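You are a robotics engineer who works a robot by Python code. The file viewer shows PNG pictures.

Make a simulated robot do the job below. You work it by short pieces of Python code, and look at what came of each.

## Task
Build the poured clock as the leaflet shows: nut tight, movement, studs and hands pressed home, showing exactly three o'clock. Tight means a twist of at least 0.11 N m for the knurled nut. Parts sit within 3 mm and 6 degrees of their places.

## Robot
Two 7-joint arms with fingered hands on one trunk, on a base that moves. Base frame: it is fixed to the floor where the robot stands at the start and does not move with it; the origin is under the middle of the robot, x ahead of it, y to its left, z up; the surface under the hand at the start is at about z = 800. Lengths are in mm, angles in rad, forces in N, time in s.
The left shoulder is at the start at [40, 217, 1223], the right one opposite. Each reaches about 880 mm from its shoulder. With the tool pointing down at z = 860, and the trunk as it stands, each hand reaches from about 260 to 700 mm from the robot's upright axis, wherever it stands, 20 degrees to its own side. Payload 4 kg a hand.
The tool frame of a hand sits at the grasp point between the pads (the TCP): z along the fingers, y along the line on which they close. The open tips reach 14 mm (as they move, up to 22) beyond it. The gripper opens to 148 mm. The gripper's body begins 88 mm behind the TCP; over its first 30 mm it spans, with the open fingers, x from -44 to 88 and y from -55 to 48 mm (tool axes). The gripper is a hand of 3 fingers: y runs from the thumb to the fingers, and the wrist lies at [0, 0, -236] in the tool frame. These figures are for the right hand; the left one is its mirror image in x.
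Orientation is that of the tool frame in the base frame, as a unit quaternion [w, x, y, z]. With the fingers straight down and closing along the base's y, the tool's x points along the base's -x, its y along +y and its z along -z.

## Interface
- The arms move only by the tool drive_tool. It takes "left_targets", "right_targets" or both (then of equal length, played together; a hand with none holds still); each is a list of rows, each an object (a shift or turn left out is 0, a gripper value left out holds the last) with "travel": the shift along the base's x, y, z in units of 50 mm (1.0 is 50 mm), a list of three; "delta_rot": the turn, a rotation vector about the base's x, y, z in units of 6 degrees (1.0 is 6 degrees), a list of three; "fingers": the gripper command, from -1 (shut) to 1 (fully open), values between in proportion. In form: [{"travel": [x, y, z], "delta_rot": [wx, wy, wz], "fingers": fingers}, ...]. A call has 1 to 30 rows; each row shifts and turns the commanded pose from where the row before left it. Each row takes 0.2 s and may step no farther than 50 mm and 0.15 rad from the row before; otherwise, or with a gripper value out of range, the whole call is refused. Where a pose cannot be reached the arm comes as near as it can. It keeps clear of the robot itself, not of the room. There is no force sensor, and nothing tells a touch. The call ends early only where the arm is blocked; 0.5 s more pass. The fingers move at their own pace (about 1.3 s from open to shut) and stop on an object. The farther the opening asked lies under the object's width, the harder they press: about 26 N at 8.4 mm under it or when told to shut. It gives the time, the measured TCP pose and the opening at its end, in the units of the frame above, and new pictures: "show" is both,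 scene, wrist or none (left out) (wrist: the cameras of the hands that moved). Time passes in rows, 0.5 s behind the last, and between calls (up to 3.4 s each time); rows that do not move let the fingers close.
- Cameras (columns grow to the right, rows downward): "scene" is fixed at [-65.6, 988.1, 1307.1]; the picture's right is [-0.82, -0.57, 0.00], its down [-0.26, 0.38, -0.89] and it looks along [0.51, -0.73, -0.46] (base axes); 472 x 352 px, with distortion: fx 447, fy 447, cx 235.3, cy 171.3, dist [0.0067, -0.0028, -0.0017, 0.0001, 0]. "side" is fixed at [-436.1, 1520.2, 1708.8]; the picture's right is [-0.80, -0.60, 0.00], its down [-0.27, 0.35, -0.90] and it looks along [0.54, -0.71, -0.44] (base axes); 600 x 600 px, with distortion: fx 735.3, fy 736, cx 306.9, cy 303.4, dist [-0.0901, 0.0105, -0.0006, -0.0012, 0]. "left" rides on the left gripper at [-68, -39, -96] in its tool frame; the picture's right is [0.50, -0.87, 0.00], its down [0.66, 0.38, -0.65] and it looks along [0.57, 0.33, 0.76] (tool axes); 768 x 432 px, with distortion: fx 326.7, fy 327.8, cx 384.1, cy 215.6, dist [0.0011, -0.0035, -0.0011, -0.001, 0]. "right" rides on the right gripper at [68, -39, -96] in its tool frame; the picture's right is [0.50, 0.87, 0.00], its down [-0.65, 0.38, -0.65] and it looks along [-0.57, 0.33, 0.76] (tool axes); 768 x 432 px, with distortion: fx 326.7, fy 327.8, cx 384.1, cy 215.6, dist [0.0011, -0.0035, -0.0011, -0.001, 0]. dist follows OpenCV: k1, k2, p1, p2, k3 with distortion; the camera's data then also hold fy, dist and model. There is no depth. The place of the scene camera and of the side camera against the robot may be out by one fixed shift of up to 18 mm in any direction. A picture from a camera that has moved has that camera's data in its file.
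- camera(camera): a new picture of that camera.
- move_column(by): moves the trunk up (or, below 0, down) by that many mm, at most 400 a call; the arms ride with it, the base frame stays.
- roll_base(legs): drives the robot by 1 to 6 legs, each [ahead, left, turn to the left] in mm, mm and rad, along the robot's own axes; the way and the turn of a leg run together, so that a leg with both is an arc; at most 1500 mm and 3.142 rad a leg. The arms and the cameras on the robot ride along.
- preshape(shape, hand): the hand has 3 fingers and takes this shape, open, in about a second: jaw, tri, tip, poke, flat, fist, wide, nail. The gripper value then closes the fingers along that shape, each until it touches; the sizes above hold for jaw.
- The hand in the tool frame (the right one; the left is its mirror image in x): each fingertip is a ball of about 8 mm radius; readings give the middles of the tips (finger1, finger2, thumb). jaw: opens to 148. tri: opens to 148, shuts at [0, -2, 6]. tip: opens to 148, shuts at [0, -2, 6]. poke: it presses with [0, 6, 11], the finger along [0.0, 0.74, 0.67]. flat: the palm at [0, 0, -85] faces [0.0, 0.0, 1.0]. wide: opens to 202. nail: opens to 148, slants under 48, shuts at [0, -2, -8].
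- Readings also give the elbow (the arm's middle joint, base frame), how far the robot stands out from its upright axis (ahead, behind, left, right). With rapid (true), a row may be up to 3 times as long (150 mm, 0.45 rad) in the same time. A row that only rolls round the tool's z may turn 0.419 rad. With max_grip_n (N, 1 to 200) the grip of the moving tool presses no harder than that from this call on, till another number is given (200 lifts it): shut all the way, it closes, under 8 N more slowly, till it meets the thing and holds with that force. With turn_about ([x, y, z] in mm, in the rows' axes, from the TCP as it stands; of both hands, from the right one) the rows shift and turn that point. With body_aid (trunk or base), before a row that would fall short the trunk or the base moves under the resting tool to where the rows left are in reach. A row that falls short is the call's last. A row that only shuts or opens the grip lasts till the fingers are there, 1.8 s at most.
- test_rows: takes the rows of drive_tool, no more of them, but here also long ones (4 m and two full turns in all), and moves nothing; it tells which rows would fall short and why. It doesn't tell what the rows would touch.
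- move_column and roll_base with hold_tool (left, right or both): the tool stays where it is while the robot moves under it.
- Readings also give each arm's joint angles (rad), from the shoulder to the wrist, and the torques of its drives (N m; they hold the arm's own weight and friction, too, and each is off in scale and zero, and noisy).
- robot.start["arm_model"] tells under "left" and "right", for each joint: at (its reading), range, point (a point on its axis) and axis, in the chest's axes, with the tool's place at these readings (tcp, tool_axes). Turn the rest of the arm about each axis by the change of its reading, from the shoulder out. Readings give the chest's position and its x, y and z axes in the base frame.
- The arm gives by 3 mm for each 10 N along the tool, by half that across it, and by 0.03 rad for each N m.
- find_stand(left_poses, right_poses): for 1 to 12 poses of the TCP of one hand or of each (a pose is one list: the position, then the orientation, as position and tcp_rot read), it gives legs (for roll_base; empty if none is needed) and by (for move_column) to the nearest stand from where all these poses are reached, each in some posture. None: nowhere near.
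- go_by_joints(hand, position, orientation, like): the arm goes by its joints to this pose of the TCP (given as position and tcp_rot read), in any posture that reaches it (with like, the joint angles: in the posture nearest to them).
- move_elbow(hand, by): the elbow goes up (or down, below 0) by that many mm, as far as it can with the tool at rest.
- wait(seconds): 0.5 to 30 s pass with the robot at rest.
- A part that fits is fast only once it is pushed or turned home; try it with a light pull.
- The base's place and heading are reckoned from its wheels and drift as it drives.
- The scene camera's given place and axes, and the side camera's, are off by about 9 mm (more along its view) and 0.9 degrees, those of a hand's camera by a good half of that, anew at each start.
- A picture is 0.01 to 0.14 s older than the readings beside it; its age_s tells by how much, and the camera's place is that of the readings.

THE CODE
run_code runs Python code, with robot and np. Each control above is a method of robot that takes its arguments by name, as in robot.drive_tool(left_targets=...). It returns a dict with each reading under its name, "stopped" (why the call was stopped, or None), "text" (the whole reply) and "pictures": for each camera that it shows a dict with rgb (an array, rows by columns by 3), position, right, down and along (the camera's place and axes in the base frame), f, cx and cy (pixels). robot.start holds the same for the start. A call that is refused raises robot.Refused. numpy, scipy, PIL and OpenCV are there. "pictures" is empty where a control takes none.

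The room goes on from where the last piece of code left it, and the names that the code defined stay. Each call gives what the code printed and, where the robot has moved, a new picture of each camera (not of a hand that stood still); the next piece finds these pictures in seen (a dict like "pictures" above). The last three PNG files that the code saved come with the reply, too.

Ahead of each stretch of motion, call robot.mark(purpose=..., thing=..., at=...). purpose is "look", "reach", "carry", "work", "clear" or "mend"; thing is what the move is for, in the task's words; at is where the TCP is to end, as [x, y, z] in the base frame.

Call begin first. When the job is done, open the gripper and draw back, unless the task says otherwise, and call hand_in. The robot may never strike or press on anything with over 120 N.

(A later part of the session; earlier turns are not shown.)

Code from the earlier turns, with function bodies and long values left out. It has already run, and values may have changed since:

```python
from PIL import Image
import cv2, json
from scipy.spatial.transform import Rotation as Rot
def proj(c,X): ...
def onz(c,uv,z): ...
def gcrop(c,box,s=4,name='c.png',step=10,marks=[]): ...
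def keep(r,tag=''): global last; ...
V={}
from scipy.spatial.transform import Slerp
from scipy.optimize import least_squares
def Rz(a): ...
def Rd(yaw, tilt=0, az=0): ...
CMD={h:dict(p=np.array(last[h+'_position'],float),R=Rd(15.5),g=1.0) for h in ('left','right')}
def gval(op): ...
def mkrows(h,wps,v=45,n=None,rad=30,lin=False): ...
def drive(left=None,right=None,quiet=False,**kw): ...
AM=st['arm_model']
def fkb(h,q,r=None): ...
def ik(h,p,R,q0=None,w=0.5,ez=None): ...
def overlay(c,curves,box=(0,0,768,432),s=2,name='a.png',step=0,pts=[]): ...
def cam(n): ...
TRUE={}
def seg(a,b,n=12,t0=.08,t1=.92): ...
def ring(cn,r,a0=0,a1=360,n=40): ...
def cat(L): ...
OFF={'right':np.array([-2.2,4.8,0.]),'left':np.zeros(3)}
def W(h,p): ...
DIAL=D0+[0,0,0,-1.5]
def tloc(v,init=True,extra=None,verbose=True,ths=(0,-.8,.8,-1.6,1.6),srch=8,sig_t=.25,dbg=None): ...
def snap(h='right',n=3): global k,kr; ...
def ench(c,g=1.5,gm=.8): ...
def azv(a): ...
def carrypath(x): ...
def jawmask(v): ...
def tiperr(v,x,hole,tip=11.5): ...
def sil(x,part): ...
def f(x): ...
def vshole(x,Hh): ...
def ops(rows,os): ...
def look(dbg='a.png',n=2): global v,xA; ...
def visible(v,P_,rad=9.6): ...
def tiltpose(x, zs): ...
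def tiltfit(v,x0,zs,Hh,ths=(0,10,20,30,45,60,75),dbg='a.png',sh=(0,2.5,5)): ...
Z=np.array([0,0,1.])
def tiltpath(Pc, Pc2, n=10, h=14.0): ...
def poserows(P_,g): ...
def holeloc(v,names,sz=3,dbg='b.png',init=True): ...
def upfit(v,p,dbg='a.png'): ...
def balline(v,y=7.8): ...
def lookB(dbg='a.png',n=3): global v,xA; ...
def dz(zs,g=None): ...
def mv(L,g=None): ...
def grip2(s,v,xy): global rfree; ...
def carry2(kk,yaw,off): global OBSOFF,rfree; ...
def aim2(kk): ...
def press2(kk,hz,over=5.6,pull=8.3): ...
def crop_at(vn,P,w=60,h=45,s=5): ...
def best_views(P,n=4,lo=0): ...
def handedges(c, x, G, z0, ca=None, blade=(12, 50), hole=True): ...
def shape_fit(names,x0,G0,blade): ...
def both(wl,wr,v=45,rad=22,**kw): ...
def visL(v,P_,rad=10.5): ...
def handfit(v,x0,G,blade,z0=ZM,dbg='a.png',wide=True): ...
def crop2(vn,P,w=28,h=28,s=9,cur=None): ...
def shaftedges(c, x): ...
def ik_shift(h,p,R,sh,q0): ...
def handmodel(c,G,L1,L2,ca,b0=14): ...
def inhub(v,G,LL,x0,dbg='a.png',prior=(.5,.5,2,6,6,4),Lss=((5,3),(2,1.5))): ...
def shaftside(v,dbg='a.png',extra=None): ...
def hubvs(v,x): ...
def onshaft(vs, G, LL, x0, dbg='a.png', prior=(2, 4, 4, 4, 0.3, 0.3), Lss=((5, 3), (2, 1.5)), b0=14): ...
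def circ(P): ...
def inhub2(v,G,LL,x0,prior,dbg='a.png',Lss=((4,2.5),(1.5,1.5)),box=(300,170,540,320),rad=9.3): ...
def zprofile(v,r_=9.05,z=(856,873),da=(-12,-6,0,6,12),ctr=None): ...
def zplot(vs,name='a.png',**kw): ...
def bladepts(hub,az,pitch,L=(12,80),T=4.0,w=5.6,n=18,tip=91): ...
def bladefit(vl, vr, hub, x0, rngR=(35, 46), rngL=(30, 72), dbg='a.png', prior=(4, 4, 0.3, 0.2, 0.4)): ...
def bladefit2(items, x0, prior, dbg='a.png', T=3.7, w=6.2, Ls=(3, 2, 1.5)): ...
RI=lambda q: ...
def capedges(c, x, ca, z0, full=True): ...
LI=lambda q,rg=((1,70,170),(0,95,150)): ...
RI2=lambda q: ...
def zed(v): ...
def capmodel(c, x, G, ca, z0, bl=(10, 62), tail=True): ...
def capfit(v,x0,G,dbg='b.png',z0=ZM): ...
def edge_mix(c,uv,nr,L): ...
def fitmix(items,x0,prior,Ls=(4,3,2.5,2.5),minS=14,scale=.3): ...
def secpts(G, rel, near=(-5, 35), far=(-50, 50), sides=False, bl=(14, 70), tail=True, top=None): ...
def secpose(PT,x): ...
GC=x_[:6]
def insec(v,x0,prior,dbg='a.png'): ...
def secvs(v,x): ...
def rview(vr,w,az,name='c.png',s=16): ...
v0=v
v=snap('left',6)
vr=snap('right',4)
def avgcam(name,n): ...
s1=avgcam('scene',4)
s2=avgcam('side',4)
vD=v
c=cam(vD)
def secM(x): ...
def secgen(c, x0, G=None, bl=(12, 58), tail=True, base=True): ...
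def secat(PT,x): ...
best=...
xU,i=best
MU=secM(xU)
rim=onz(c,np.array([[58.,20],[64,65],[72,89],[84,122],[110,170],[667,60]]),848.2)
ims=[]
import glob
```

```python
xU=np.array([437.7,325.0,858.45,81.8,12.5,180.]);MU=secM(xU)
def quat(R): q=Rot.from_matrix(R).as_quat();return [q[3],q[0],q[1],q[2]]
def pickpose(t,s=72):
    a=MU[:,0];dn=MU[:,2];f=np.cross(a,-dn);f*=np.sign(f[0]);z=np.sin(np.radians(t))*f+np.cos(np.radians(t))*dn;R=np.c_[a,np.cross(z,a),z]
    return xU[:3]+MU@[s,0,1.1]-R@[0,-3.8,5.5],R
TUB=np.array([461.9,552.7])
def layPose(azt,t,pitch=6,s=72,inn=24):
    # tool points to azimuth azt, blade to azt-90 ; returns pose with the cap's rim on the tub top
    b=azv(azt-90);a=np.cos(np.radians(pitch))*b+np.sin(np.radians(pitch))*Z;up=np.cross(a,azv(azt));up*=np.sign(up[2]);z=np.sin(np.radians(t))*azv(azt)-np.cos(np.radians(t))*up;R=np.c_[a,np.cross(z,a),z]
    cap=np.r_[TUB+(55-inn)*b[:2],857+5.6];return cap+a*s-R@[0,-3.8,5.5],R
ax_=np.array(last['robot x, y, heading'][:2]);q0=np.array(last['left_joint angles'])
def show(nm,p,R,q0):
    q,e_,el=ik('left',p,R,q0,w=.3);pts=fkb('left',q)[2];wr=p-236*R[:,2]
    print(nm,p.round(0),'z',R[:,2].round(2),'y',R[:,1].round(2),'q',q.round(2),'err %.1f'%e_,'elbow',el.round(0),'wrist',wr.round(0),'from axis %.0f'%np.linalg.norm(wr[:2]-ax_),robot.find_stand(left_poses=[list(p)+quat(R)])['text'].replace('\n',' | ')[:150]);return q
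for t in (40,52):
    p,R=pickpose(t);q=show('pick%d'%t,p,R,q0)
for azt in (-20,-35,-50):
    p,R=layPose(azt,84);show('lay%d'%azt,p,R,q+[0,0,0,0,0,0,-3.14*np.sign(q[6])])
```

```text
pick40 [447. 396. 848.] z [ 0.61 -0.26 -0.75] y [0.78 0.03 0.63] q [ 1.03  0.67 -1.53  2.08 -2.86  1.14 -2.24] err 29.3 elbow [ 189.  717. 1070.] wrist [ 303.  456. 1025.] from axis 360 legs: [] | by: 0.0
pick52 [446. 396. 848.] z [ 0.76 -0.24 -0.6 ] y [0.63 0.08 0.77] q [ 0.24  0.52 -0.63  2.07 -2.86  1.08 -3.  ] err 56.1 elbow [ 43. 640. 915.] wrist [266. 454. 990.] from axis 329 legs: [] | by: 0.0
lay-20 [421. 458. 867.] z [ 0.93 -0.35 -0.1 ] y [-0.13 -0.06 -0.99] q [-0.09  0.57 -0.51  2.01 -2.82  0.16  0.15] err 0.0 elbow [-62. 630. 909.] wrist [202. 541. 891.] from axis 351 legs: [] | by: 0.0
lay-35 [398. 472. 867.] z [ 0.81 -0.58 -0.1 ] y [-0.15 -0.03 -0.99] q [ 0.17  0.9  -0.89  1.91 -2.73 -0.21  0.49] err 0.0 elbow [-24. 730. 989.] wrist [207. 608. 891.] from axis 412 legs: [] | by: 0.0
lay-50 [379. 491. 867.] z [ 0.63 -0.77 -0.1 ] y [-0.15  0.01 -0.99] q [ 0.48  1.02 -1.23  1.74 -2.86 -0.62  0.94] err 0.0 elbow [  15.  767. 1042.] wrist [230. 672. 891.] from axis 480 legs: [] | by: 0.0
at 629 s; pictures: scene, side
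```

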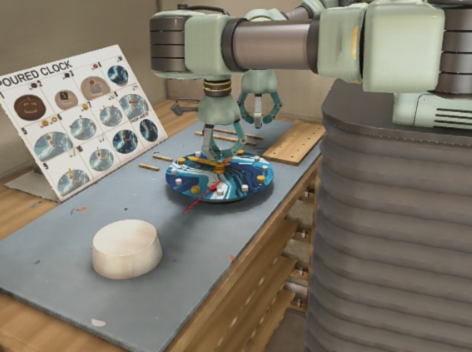

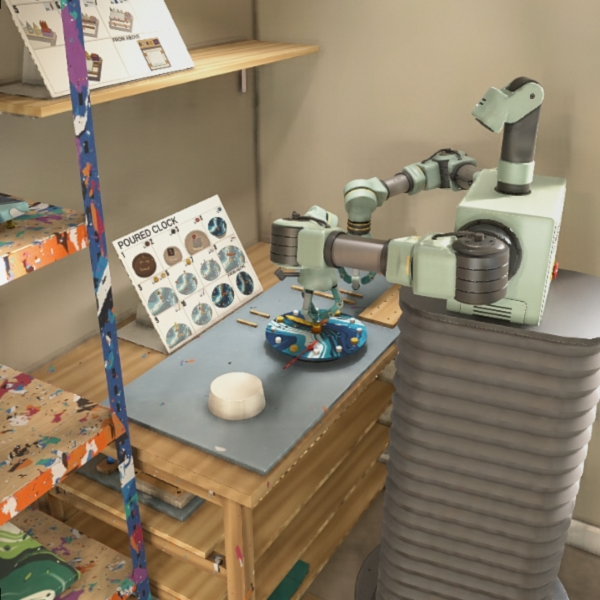

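```python
FL=np.diag([-1.,-1,1]);GPT=np.array([0,-3.8,5.5])
def pickpose(t,s=73):
    a=MU[:,0];dn=MU[:,2];f=np.cross(a,-dn);f*=np.sign(f[0]);z=np.sin(np.radians(t))*f+np.cos(np.radians(t))*dn;R=np.c_[a,np.cross(z,a),z]@FL
    return xU[:3]+MU@[s,0,1.1]-R@GPT,R
def layPose(azt,t,pitch=6,s=73,inn=24):
    b=azv(azt-90);a=np.cos(np.radians(pitch))*b+np.sin(np.radians(pitch))*Z;up=np.cross(a,azv(azt));up*=np.sign(up[2]);z=np.sin(np.radians(t))*azv(azt)-np.cos(np.radians(t))*up;R=np.c_[a,np.cross(z,a),z]@FL
    cap=np.r_[TUB+(55-inn)*b[:2],857+5.6];return cap+a*s-R@GPT,R
rg=np.array(AM['left']['range']);fw=azv(np.degrees(.27))
def sols(p,R,back=0,dzc=0,n=40,flip=False):
    rs=np.random.default_rng(0);out=[]
    for j in range(n):
        s0=rs.uniform(rg[:,0],rg[:,1]);s0[:4]=[rs.uniform(-.2,1.6),rs.uniform(0,1.4),rs.uniform(-2,0),1.7];s0[4:6]=[-2.2,1] if not flip else [.3,-1]
        q,e_,el=ik('left',p+back*fw-[0,0,dzc],R,s0,w=.05)
        if e_<.3 and (q[4]<-1)!=flip and q[2]<.5: out.append((np.min(np.minimum(q-rg[:,0],rg[:,1]-q)),q,el-back*fw+[0,0,dzc]))
    return sorted(out,key=lambda o:-o[0])
for back in (0,120):
  for nm,(p,R) in (('pick45',pickpose(45)),('pick58',pickpose(58)),('lay-35',layPose(-35,78)),('lay-55',layPose(-55,78)),('lay-75',layPose(-75,78))):
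    o=sols(p,R,back,n=16);print(back,nm,p.round(0),'y',R[:,1].round(2),'wrist',(p-236*R[:,2]).round(0),[(round(m,2),q.round(2).tolist(),el.round(0).tolist()) for m,q,el in o[:1]])
```

```text
0 pick45 [441. 397. 843.] y [-0.72 -0.05 -0.69] wrist [ 281.  456. 1006.] []
0 pick58 [441. 396. 841.] y [-0.55 -0.11 -0.83] wrist [247. 452. 963.] []
0 lay-35 [399. 471. 875.] y [ 0.23 -0.04  0.97] wrist [213. 607. 924.] [(np.float64(0.51), [0.07, 0.85, -0.65, 2.0, -1.55, 0.22, 2.23], [-39.0, 716.0, 974.0])]
0 lay-55 [375. 497. 875.] y [ 0.2  -0.11  0.97] wrist [247. 689. 924.] [(np.float64(0.75), [0.01, 0.54, -0.07, 1.76, -1.68, 1.34, 1.55], [-29.0, 642.0, 912.0])]
0 lay-75 [361. 530. 875.] y [ 0.15 -0.17  0.97] wrist [306. 755. 924.] [(np.float64(1.1), [0.3, 0.72, -0.37, 1.41, -1.51, 1.7, 1.12], [34.0, 706.0, 965.0])]
120 pick45 [441. 397. 843.] y [-0.72 -0.05 -0.69] wrist [ 281.  456. 1006.] []
120 pick58 [441. 396. 841.] y [-0.55 -0.11 -0.83] wrist [247. 452. 963.] []
120 lay-35 [399. 471. 875.] y [ 0.23 -0.04  0.97] wrist [213. 607. 924.] [(np.float64(0.88), [0.28, 0.57, -0.46, 1.63, -1.61, 0.64, 1.99], [-65.0, 630.0, 931.0])]
120 lay-55 [375. 497. 875.] y [ 0.2  -0.11  0.97] wrist [247. 689. 924.] [(np.float64(1.12), [0.54, 0.72, -0.74, 1.31, -1.09, 1.06, 1.34], [-25.0, 682.0, 990.0])]
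120 lay-75 [361. 530. 875.] y [ 0.15 -0.17  0.97] wrist [306. 755. 924.] [(np.float64(0.69), [0.85, 0.6, -0.98, 0.72, -1.24, 1.82, 0.77], [64.0, 666.0, 1030.0])]
at 629 s; pictures: none, as the robot has not moved
```

```python
def iku(p,R,q0,ez,back=0):
    def f(q):
        a,b,pts=fkb('left',q);return np.r_[a-p-back*fw,300*Rot.from_matrix(b@R.T).as_rotvec(),.02*(q-q0),.2*(pts[3][2]-ez)]
    s=least_squares(f,q0);return s.x,np.linalg.norm(s.fun[:6]),fkb('left',s.x)[2][3]-back*fw
for back in (0,150):
  for t in (45,58):
    p,R=pickpose(t);q=np.array([1.5,.5,-1.8,2,-2.5,1.2,.5])
    for ez in (1250,1200,1150,1080,1000):
        q,e_,el=iku(p,R,q,ez,back);print(back,t,ez,q.round(2).tolist(),round(e_,1),el.round(0))
p,R=pickpose(58)
wps=[(CMD['left']['p']+[0,0,60],None,1.),(W('left',p-60*R[:,2]+[0,0,20]),R,1.),(W('left',p),R,1.)]
rows,poses=mkrows('left',wps,48,None,28);print(len(rows),robot.test_rows(left_targets=rows)['text'])
```

```text
0 45 1250 [1.72, 0.13, -2.75, 2.17, -3.67, 1.22, 2.44] 0.0 [ 332.  581. 1250.]
0 45 1200 [1.57, 0.38, -2.46, 2.17, -3.53, 1.16, 2.03] 0.0 [ 293.  656. 1200.]
0 45 1150 [1.39, 0.53, -2.2, 2.17, -3.42, 1.16, 1.7] 0.0 [ 255.  694. 1150.]
0 45 1080 [1.1, 0.65, -1.81, 2.17, -3.31, 1.2, 1.29] 0.0 [ 201.  713. 1080.]
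0 45 1000 [0.73, 0.65, -1.33, 2.17, -3.24, 1.3, 0.84] 0.0 [ 142.  698. 1000.]
0 58 1250 [1.66, -0.26, -3.11, 2.16, -3.97, 1.84, 2.68] 1.5 [ 358.  453. 1222.]
0 58 1200 [1.59, 0.09, -2.81, 2.16, -3.98, 1.67, 2.31] 0.0 [ 337.  570. 1200.]
0 58 1150 [1.42, 0.39, -2.48, 2.16, -3.92, 1.49, 1.98] 0.0 [ 285.  656. 1150.]
0 58 1080 [1.14, 0.6, -2.06, 2.16, -3.82, 1.32, 1.62] 0.0 [ 214.  703. 1080.]
0 58 1000 [0.73, 0.67, -1.53, 2.16, -3.66, 1.19, 1.19] 0.0 [ 132.  703. 1000.]
150 45 1250 [1.72, 0.16, -2.68, 1.63, -3.53, 0.57, 2.69] 0.0 [ 184.  550. 1250.]
150 45 1200 [1.56, 0.37, -2.32, 1.63, -3.13, 0.55, 1.98] 0.0 [ 153.  610. 1200.]
150 45 1150 [1.38, 0.48, -2.01, 1.63, -2.9, 0.63, 1.47] 0.0 [ 125.  637. 1150.]
150 45 1080 [1.12, 0.53, -1.59, 1.63, -2.79, 0.81, 0.95] 0.0 [  89.  644. 1080.]
150 45 1000 [0.8, 0.47, -1.08, 1.63, -2.82, 1.05, 0.45] 0.0 [  52.  615. 1000.]
150 58 1250 [1.71, -0.16, -3.11, 1.68, -3.85, 1.18, 3.08] 0.4 [ 211.  448. 1241.]
150 58 1200 [1.57, 0.26, -2.57, 1.68, -3.74, 0.92, 2.49] 0.0 [ 171.  579. 1200.]
150 58 1150 [1.4, 0.43, -2.23, 1.68, -3.6, 0.82, 2.09] 0.0 [ 134.  626. 1150.]
150 58 1080 [1.13, 0.55, -1.78, 1.68, -3.39, 0.76, 1.56] 0.0 [  86.  647. 1080.]
150 58 1000 [0.79, 0.53, -1.26, 1.68, -3.16, 0.79, 0.94] 0.0 [  36.  630. 1000.]
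12 left hand would fall short: row 7, 8, 9, 10 (row 7: joint 5 at its end (1 is at the shoulder); short by 13.0 mm and 0.07 rad; another posture of the arm reaches the last pose; with body_aid the robot looks for a place from which the rows are in reach)
left fingertips at the last pose, as now bent (base frame): [[433.0, 406.0, 838.0], [429.0, 385.0, 842.0], [441.0, 397.0, 855.0]]
at 629 s; pictures: scene, side
```

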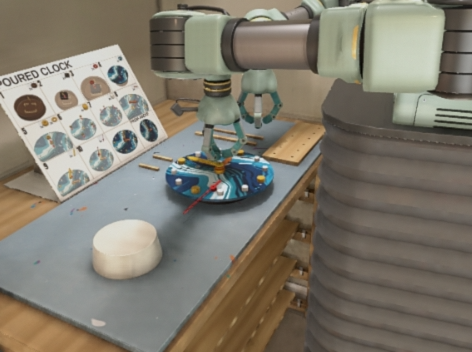

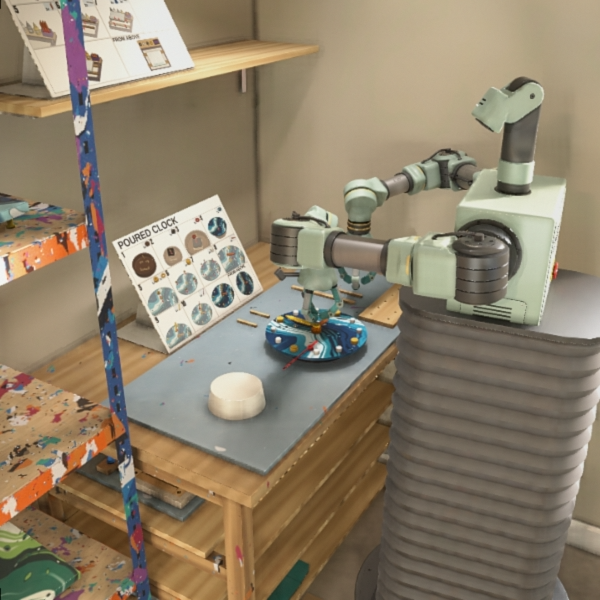

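```python
def pickpose(t,s=73):
    a=MU[:,0];dn=MU[:,2];f=np.cross(a,-dn);f*=-np.sign(f[0]);z=np.sin(np.radians(t))*f+np.cos(np.radians(t))*dn;R=np.c_[-a,np.cross(z,-a),z]
    return xU[:3]+MU@[s,0,1.1]-R@GPT,R
def layPose(azt,t,pitch=6,s=73,inn=22):
    b=azv(azt+90);a=np.cos(np.radians(pitch))*b+np.sin(np.radians(pitch))*Z;up=np.cross(a,azv(azt));up*=np.sign(up[2]);z=np.sin(np.radians(t))*azv(azt)-np.cos(np.radians(t))*up;R=np.c_[-a,np.cross(z,-a),z]
    cap=np.r_[TUB+(55-inn)*b[:2],857+5.6];return cap+a*s-R@GPT,R
for dzc in (0,-100):
  for nm,(p,R) in (('pick35',pickpose(35)),('pick45',pickpose(45)),('pick52',pickpose(52)),('lay-25',layPose(-25,87)),('lay-40',layPose(-40,87)),('lay-55',layPose(-55,87))):
    o=sols(p,R,0,dzc,n=10);print(dzc,nm,p.round(0),'y',R[:,1].round(2),'wrist',(p-236*R[:,2]).round(0),[(round(float(m),2),q.round(2).tolist(),el.round(0).tolist()) for m,q,el in o[:1]])
for t in (35,45):
    p,R=pickpose(t);wps=[(CMD['left']['p']+[0,0,30],None,1.),(W('left',p-40*R[:,2]+[0,0,20]),R,1.),(W('left',p),R,1.)]
    rows,poses=mkrows('left',wps,48,None,28);print(t,len(rows),robot.test_rows(left_targets=rows)['text'][:400])
# views that look toward the rack
for q in V:
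    if q[0] in 'rl' and q in TRUE:
        c=cam(q);d=np.array([450,890,1000])-c['position']
        if d@c['along']>0:
            u=proj(c,[450,890,900])[0]
            if 0<u[0]<768 and 0<u[1]<425: print(q,u.round(0),end='; ')
```

```text
0 pick35 [448. 397. 848.] y [-0.79  0.24  0.56] wrist [ 588.  419. 1037.] [(0.39, [1.27, -0.01, -1.6, 0.7, -2.24, 2.34, -0.61], [335.0, 512.0, 1112.0])]
0 pick45 [449. 397. 848.] y [-0.68  0.25  0.69] wrist [ 620.  408. 1011.] []
0 pick52 [450. 396. 848.] y [-0.59  0.26  0.77] wrist [639. 401. 990.] []
0 lay-25 [502. 651. 867.] y [-0.    0.12 -0.99] wrist [287. 750. 879.] [(0.96, [0.2, 0.55, -0.14, 1.34, -1.19, 0.82, -1.94], [27.0, 659.0, 925.0])]
0 lay-40 [526. 638. 867.] y [ 0.03  0.11 -0.99] wrist [344. 788. 879.] [(0.82, [0.44, 0.43, 0.01, 0.97, -1.59, 1.42, -2.18], [112.0, 644.0, 937.0])]
0 lay-55 [545. 618. 867.] y [ 0.06  0.1  -0.99] wrist [409. 810. 879.] []
-100 pick35 [448. 397. 848.] y [-0.79  0.24  0.56] wrist [ 588.  419. 1037.] [(0.47, [1.5, 0.07, -1.76, 0.93, -1.93, 2.33, -0.48], [344.0, 544.0, 1092.0])]
-100 pick45 [449. 397. 848.] y [-0.68  0.25  0.69] wrist [ 620.  408. 1011.] [(0.21, [1.52, -0.16, -2.21, 0.49, -1.82, 2.65, -1.02], [356.0, 464.0, 1086.0])]
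-100 pick52 [450. 396. 848.] y [-0.59  0.26  0.77] wrist [639. 401. 990.] []
-100 lay-25 [502. 651. 867.] y [-0.    0.12 -0.99] wrist [287. 750. 879.] [(0.88, [0.2, 0.54, 0.05, 1.64, -1.64, 0.91, -1.44], [29.0, 659.0, 825.0])]
-100 lay-40 [526. 638. 867.] y [ 0.03  0.11 -0.99] wrist [344. 788. 879.] [(1.12, [0.49, 0.76, -0.44, 1.32, -1.03, 0.97, -1.89], [72.0, 727.0, 899.0])]
-100 lay-55 [545. 618. 867.] y [ 0.06  0.1  -0.99] wrist [409. 810. 879.] [(0.87, [0.69, 0.51, -0.2, 0.92, -1.59, 1.66, -2.13], [163.0, 680.0, 896.0])]
35 9 every row is in reach
left fingertips at the last pose, as now bent (base frame): [[449.0, 408.0, 855.0], [446.0, 386.0, 860.0], [462.0, 393.0, 847.0]]
45 10 left hand would fall short: row 7, 8 (row 7: the arm is stretched; short by 19.0 mm and 0.105 rad; the last pose is in reach with the trunk moved by -100.0 mm; with body_aid the robot looks for a place from which the rows are in reach)
left fingertips at the last pose, as now bent (base frame): [[452.0, 407.0, 855.0], [449.0, 386.0, 860.0], [463.0, 392.0, 845.0]]
r0 [731. 304.]; r1 [574. 292.]; r2 [223. 243.]; r26 [337. 334.]; r27 [334. 365.]; r28 [334. 362.]; r29 [335. 353.]; r30 [443. 358.]; r31 [445. 367.]; r32 [444. 373.]; r33 [445. 377.]; l21 [731. 251.]; l22 [199. 183.]; l23 [ 75. 164.]; l27 [ 72. 161.]; l34 [ 36. 153.]; l46 [342. 416.]; l47 [342. 418.]; l80 [706. 257.]; l93 [491. 242.]; l94 [413. 219.];
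at 629 s; pictures: scene, side
```

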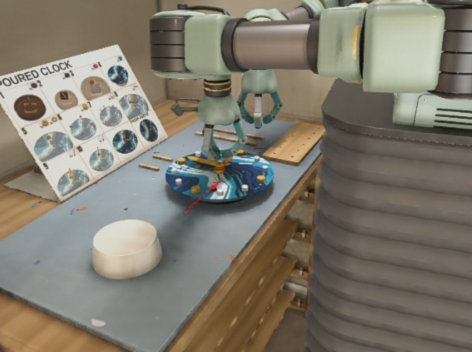

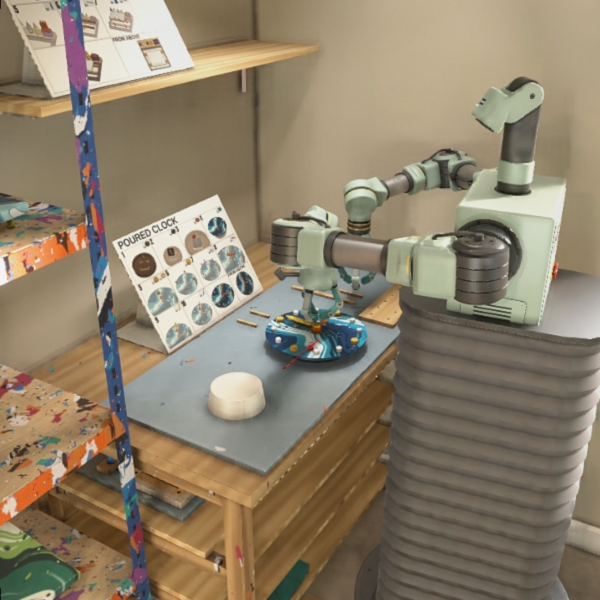

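```python
def pickF(t,s=73):
    a=MU[:,0];dn=MU[:,2];f=np.cross(a,-dn);f*=np.sign(f[0]);z=np.sin(np.radians(t))*f+np.cos(np.radians(t))*dn;R=np.c_[-a,np.cross(z,-a),z]
    return xU[:3]+MU@[s,0,1.1]-R@GPT,R
def layT(azt,t,pitch=4,s=73,inn=22):
    b=azv(azt-90);a=np.cos(np.radians(pitch))*b+np.sin(np.radians(pitch))*Z;up=np.cross(a,azv(azt));up*=np.sign(up[2]);z=np.sin(np.radians(t))*azv(azt)-np.cos(np.radians(t))*up;R=np.c_[-a,np.cross(z,-a),z]
    cap=np.r_[TUB+(55-inn)*b[:2],857+5.4];return cap+a*s-R@GPT,R
def marg(p,R,st,seed):
    # st: dx,dy,dtheta(deg),dz of the robot
    Q=Rz(-st[2]);p2=Q@(p-np.r_[ax_+st[:2],0])+np.r_[ax_,0]-[0,0,st[3]];R2=Q@R;best=(-9,None,None);q=np.array(seed,float)
    for ez in (1180,1110,1040,970):
        q,e_,el=iku(p2,R2,q,ez);m=np.min(np.minimum(q-rg[:,0],rg[:,1]-q)[:6])
        if e_<1 and m>best[0]: best=(m,q.copy(),Q.T@(el-np.r_[ax_,0])+np.r_[ax_+st[:2],st[3]])
    return best
p,R=pickF(58)
for st in ([-150,0,0,0],[-250,0,0,0],[-150,0,0,-120],[-250,0,0,-120],[0,0,35,0],[0,0,35,-120],[-100,0,30,0],[-100,0,30,-120],[0,-100,30,0],[0,-100,30,-120],[-60,-100,35,-60],[0,-150,45,0]):
    st=np.array(st,float);m,q,el=marg(p,R,st,[1.3,.5,-1.8,1.7,-2.6,.9,1.2]);m2,q2,el2=marg(np.array([556,251,890.]),Rd(6.5),st,[1.4,0,-1.6,1,-2.2,1.6,-.7])
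    print(st,'pick %.2f'%m,None if q is None else (q.round(2).tolist(),el.round(0).tolist()),'axis dist %.0f'%np.linalg.norm((p-236*R[:,2])[:2]-ax_-st[:2]),'| shaft %.2f'%m2)
Image.fromarray(np.vstack([np.hstack([V['r26']['rgb'],V['r30']['rgb']]),np.hstack([V['r2']['rgb'],V['r156']['rgb']])])).save('a.png')
```

```text
[-150.    0.    0.    0.] pick -0.34 ([0.71, 0.41, -1.14, 1.67, -3.2, 0.89, 0.79], [34.0, 632.0, 970.0]) axis dist 437 | shaft -9.00
[-250.    0.    0.    0.] pick -0.05 ([0.75, 0.14, -0.86, 1.19, -2.92, 0.72, 0.33], [-14.0, 551.0, 970.0]) axis dist 528 | shaft -9.00
[-150.    0.    0. -120.] pick -0.24 ([0.96, 0.48, -1.19, 1.9, -3.11, 1.19, 0.78], [73.0, 666.0, 920.0]) axis dist 437 | shaft -9.00
[-250.    0.    0. -120.] pick 0.02 ([1.23, 0.35, -1.46, 1.45, -2.84, 0.81, 0.97], [37.0, 634.0, 990.0]) axis dist 528 | shaft -9.00
[ 0.  0. 35.  0.] pick -0.29 ([0.8, 0.15, -1.55, 1.79, -3.15, 0.86, 0.75], [26.0, 622.0, 970.0]) axis dist 313 | shaft -9.00
[   0.    0.   35. -120.] pick -0.20 ([1.04, 0.13, -1.5, 2.03, -3.06, 1.16, 0.75], [65.0, 659.0, 920.0]) axis dist 313 | shaft -9.00
[-100.    0.   30.    0.] pick -0.09 ([0.79, -0.01, -1.36, 1.45, -2.96, 0.76, 0.52], [-1.0, 579.0, 970.0]) axis dist 394 | shaft -9.00
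[-100.    0.   30. -120.] pick -0.06 ([1.03, 0.01, -1.37, 1.69, -2.92, 1.04, 0.61], [31.0, 623.0, 920.0]) axis dist 394 | shaft -9.00
[   0. -100.   30.    0.] pick 0.05 ([0.74, 0.36, -1.3, 1.76, -2.81, 0.72, 0.41], [-11.0, 559.0, 970.0]) axis dist 386 | shaft -9.00
[   0. -100.   30. -120.] pick 0.07 ([0.99, 0.39, -1.31, 2.0, -2.79, 0.99, 0.53], [17.0, 604.0, 920.0]) axis dist 386 | shaft -9.00
[ -60. -100.   35.  -60.] pick 0.21 ([1.04, 0.17, -1.48, 1.6, -2.65, 0.68, 0.53], [-7.0, 567.0, 980.0]) axis dist 425 | shaft -9.00
[   0. -150.   45.    0.] pick -2.23 ([0.78, 0.12, -1.25, 1.46, -5.1, -0.71, 3.31], [-32.0, 465.0, 970.0]) axis dist 427 | shaft -9.00
at 629 s; pictures: a.png
```

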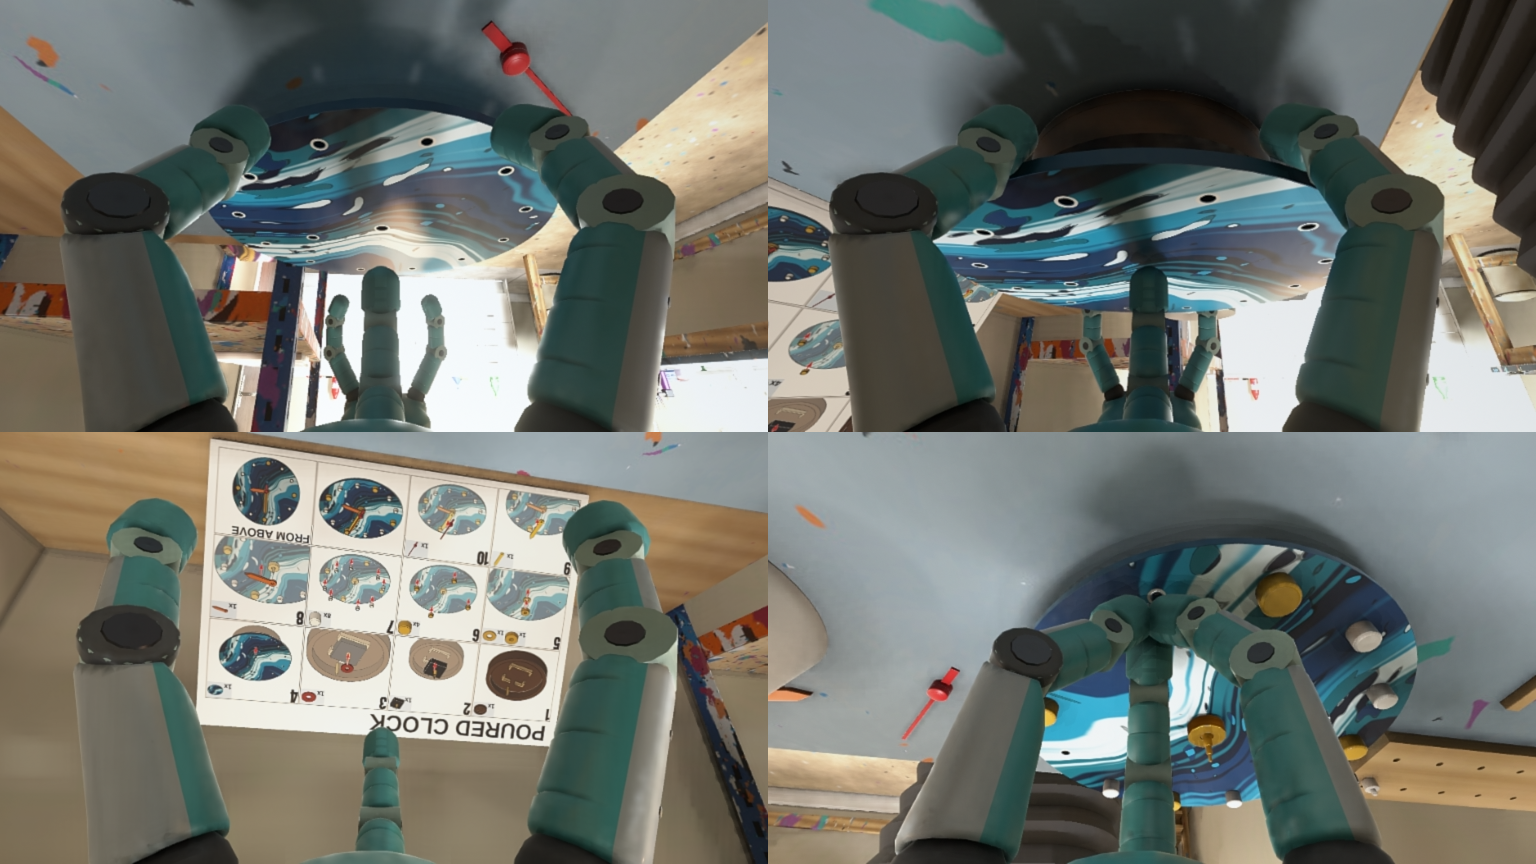

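```python
def rodpose(base,az,pitch,lean,s=72,zc=1.1,roll=180):
    # TCP pose that pinches the blade at s; lean>0: fingers point to az-90 (forward)
    M_=secM([0,0,0,az,pitch,roll]);a=M_[:,0];f=azv(az-90);dn=np.cross(f,a);dn*=-np.sign(dn[2]);z=np.sin(np.radians(lean))*f+np.cos(np.radians(lean))*dn;R=np.c_[-a,np.cross(z,-a),z]
    return np.array(base)+M_@[s,0,zc]-R@GPT,R
print([ (hh,(DIAL[:2]+103*azv(DIAL[3]-30*hh)[:2]).round(0).tolist()) for hh in (7,8,9,10,11,12)]);print(onz(cam(vD),np.array([[102,48.],[137,174]]),857).round(1))
for tb,tf,az2 in ((36,25,82),(40,30,82),(40,35,74),(40,40,70)):
    p,R=rodpose(xU[:3],xU[3],xU[4],-tb);p2,R2=rodpose([448,322,858],az2,8,tf,roll=180)
    wps=[(CMD['left']['p']+[0,0,30],None,1.),(W('left',p-25*R[:,2]+[0,0,20]),R,1.),(W('left',p),R,1.),(W('left',p+[0,0,12]),R,1.),(W('left',p2+[0,0,8]),R2,1.),(W('left',p2),R2,1.)]
    rows,poses=mkrows('left',wps,48,None,8);print(tb,tf,az2,len(rows),robot.test_rows(left_targets=rows)['text'].split('\n')[0][:300])
```

```text
[(7, [387.0, 283.0]), (8, [420.0, 325.0]), (9, [469.0, 344.0]), (10, [522.0, 337.0]), (11, [564.0, 303.0]), (12, [583.0, 254.0])]
[[468.7 347.2 857. ]
 [418.9 326.3 857. ]]
36 25 82 16 every row is in reach
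40 30 82 18 left hand would fall short: row 7, 18 (row 7: the arm is stretched; short by 12.0 mm and 0.052 rad; another posture of the arm reaches the last pose; with body_aid the robot looks for a place from which the rows are in reach)
40 35 74 18 left hand would fall short: row 7, 18 (row 7: the arm is stretched; short by 13.0 mm and 0.052 rad; another posture of the arm reaches the last pose; with body_aid the robot looks for a place from which the rows are in reach)
40 40 70 19 left hand would fall short: row 7, 18, 19 (row 7: the arm is stretched; short by 12.0 mm and 0.052 rad; another posture of the arm reaches the last pose; with body_aid the robot looks for a place from which the rows are in reach)
at 629 s; pictures: scene, side
```

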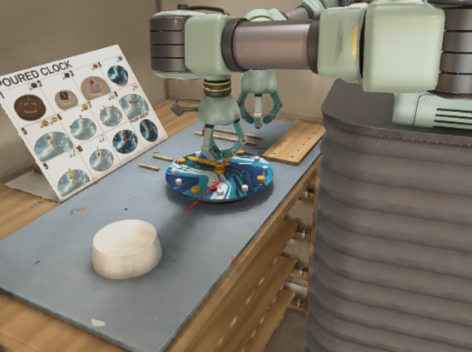

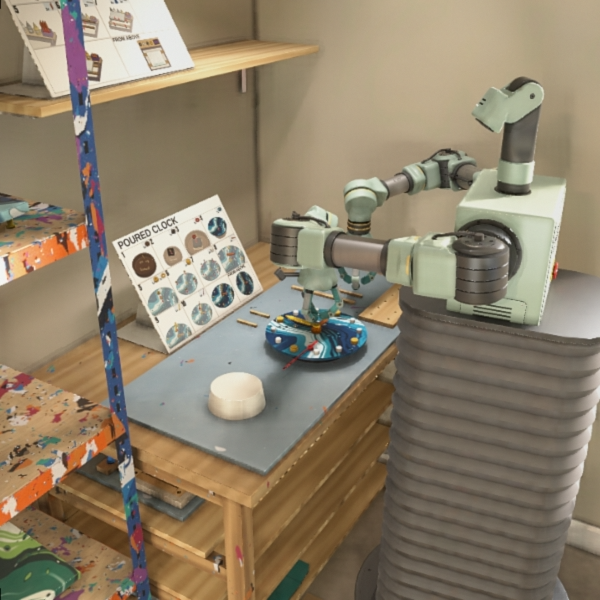

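```python
def place(ang,az,inside=36):
    # cap centre so that the blade crosses the stud ring at azimuth ang and the rim 'inside' mm from the cap
    g=DIAL[:2]+103*azv(ang)[:2];b=azv(az)[:2];w=g-DIAL[:2];t=-w@b+np.sqrt((w@b)**2-w@w+125**2);return g+(t-inside)*b
for ang,az2 in ((81.5,80),(81.5,66),(51.5,52)):
    cp=place(ang,az2);ok=[]
    for tf in (35,42,48,55,62,70):
        p,R=rodpose(xU[:3],xU[3],xU[4],-32);p2,R2=rodpose([*cp,858],az2,8,tf)
        wps=[(CMD['left']['p']+[0,0,30],None,1.),(W('left',p-25*R[:,2]+[0,0,20]),R,1.),(W('left',p),R,1.),(W('left',p+[0,0,22]),R,1.),(W('left',p2+[0,0,18]),R2,1.),(W('left',p2),R2,1.),(W('left',p2-22*R2[:,2]),R2,1.)]
        rows,poses=mkrows('left',wps,48,None,8);t_=robot.test_rows(left_targets=rows)['text'].split('\n')[0];ok.append((tf,t_[:5]=='every' or t_[28:110]))
        if t_[:5]!='every': break
    bk=[]
    for tb in (0,10,18,25):
        p2,R2=rodpose([*cp,855],az2,8,-tb);rows,poses=mkrows('left',[(W('left',p2-22*R2[:,2]),R2,1.),(W('left',p2),R2,1.)],48,None,8);bk.append((tb,robot.test_rows(left_targets=rows)['text'][:5]=='every'))
    print(ang,az2,cp.round(0),ok,bk)
```

```text
81.5 80 [494. 330.] [(35, True), (42, 'row 17 (row 17: joint 5 at its end (1 is at the shoulder); short by 14.0 mm and 0.')] [(0, True), (10, True), (18, True), (25, True)]
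81.5 66 [491. 332.] [(35, True), (42, True), (48, True), (55, 'row 18 (row 18: joint 5 at its end (1 is at the shoulder); short by 14.0 mm and 0.')] [(0, True), (10, True), (18, True), (25, False)]
51.5 52 [537. 312.] [(35, True), (42, True), (48, True), (55, True), (62, True), (70, True)] [(0, True), (10, False), (18, False), (25, False)]
at 629 s; pictures: scene, side
```

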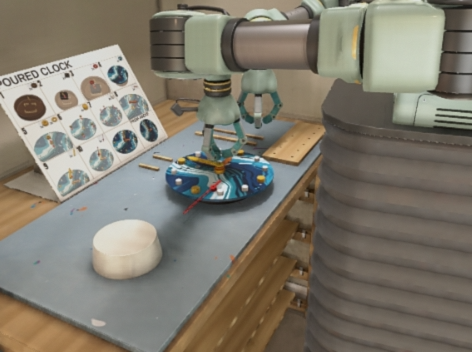

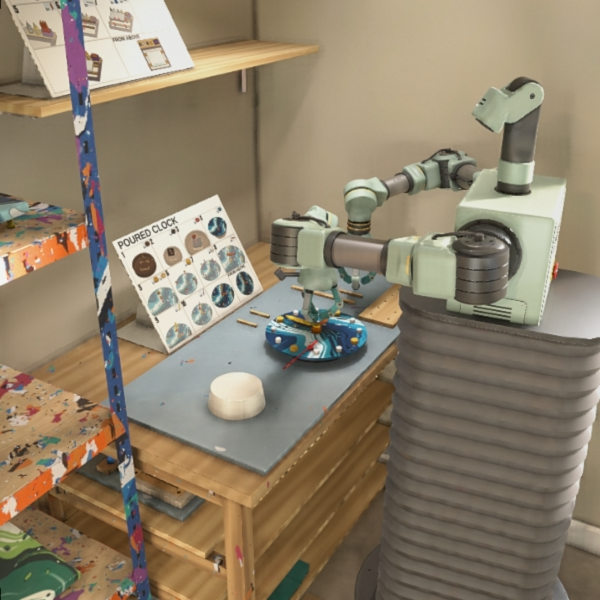

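```python
robot.mark(purpose='mend',thing='second hand',at=[449.0,398.0,846.0])
r=drive(left=dz([14,16],gval(8.5)),max_grip_n=4,quiet=True)
r=keep(robot.preshape(shape='jaw',hand='left'),'preshape');CMD['left']['g']=1.0;print(r['left_shape'],r['left_opening'],r['left_position'])
G30=gval(30);SG=74
pP,RP=rodpose(xU[:3],xU[3],xU[4],-30,SG);OFF['left']=np.array([-8.,6.,-.3])
wps=[(W('left',[470,385,912]),Slerp([0,1],Rot.from_matrix([CMD['left']['R'],RP]))(.75).as_matrix(),G30),(W('left',pP-50*RP[:,2]),RP,G30),(W('left',pP-26*RP[:,2]),RP,G30)]
rows,poses=mkrows('left',wps,36,None,20)
for q_ in rows: q_['fingers']=G30
t_=robot.test_rows(left_targets=rows)['text'];print(len(rows),t_);assert t_.startswith('every')
r=drive(left=rows,max_grip_n=4);lfree=r
v=snap('left',4);tloc(v)
Image.fromarray(V[v]['rgb']).resize((1536,864),Image.BICUBIC).save('b.png')
c=cam(v);PT=secgen(c,xU,bl=(12,94));overlay(c,[proj(c,secat(PT,xU)[0])],(250,100,560,330),4,'a.png')
```

```text
jaw 137.1 [480.6, 240.3, 917.0]
8 every row is in reach
left fingertips at the last pose, as now bent (base frame): [[434.0, 477.0, 870.0], [414.0, 340.0, 899.0], [526.0, 381.0, 825.0]]
left t 633.6 stop None pos [461.6 401.  868.3] err [-7.6  6.3 -1.8] roterr deg [-0.06  0.3  -0.11] yaw 78.3 open 34.9 
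   tips [[-17.4, 10.2, 5.2], [16.7, 10.0, 3.8], [-0.2, -26.4, 4.7]] q [1.447, 0.042, -1.93, 0.862, -1.702, 1.998, -0.38] elbow [341.0, 551.2, 1161.0] 
   tau [20.2, 0.1, 5.18, -0.54, 0.41, 0.23, -0.02] chest [15.0, 232.2, 1219.2]
l98 blocks 35 ncc 0.87 rms 0.35 tcp [463.5  401.41 868.54] corr [ 1.81  0.31  0.16  0.07 -0.04 -0.69] sd [0.35 0.7  0.35] yaw 77.65 tilt [-30.21  -6.07]
at 634 s; pictures: scene, left, side, b.png, a.png
```

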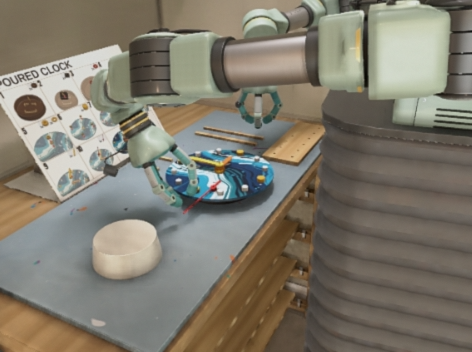

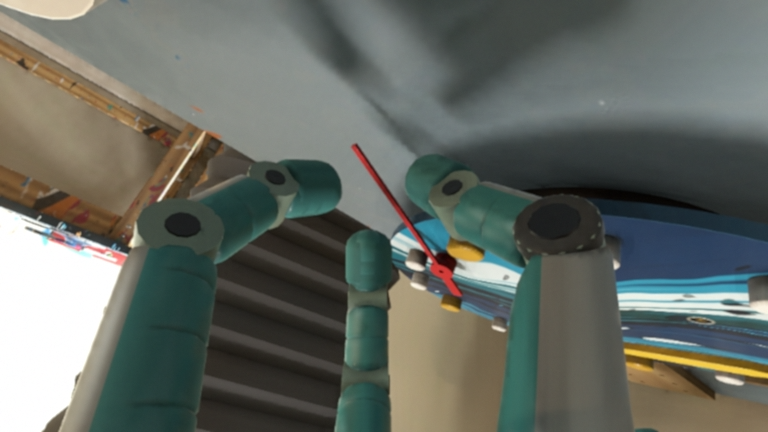

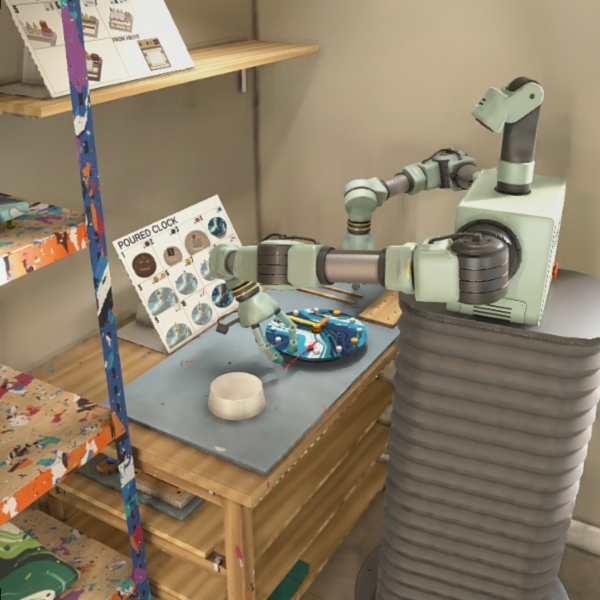

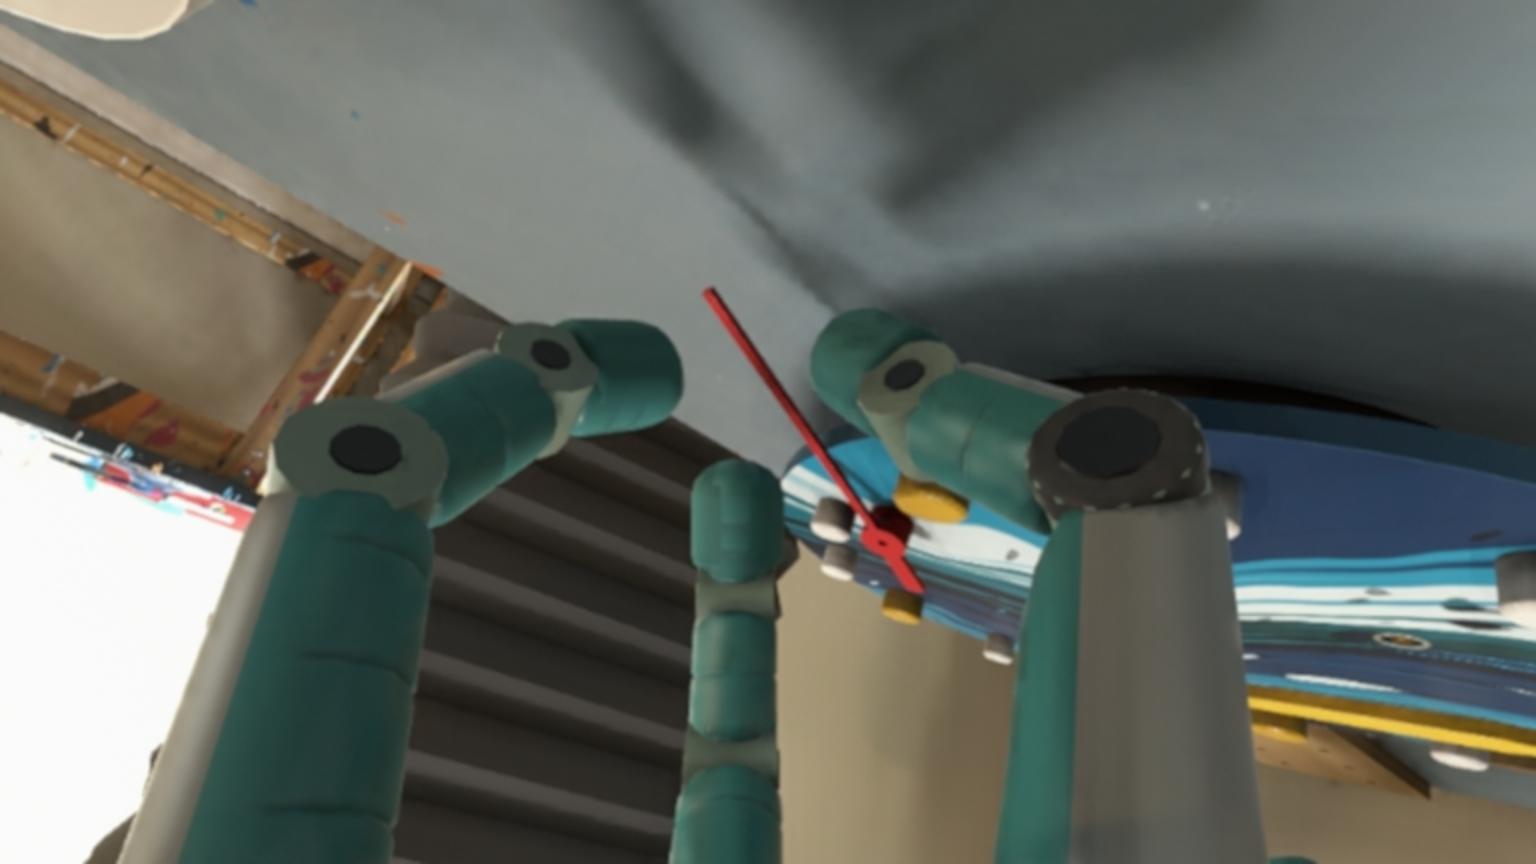

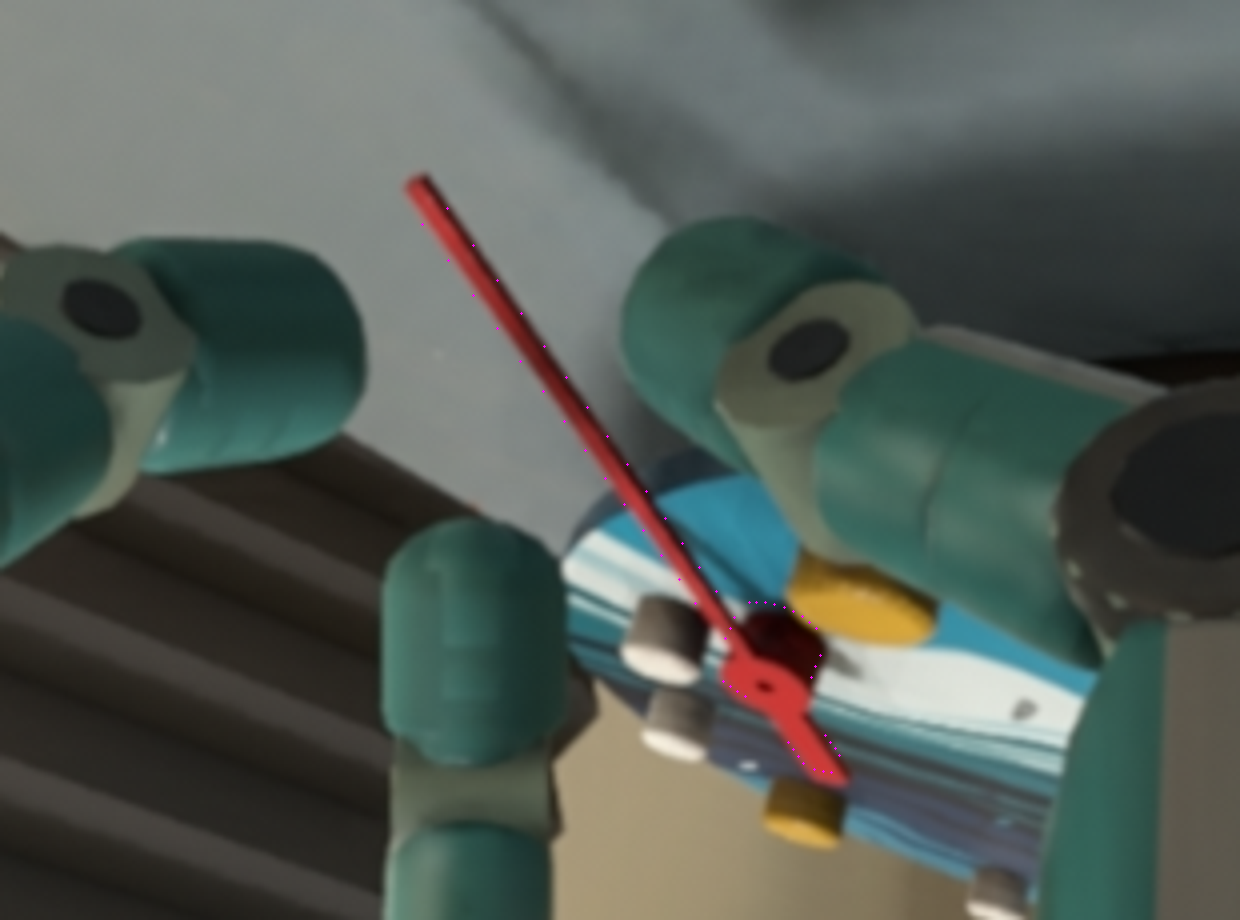

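```python
import time, inspect
c=cam('l98');Image.fromarray(c['rgb'].astype(np.uint8)).resize((1536,864),Image.BICUBIC).save('a.png')
r=robot.camera(camera='scene');Image.fromarray(r['pictures']['scene']['rgb']).resize((944,704),Image.BICUBIC).save('b.png')
```

```text
at 634 s; pictures: a.png, b.png
```

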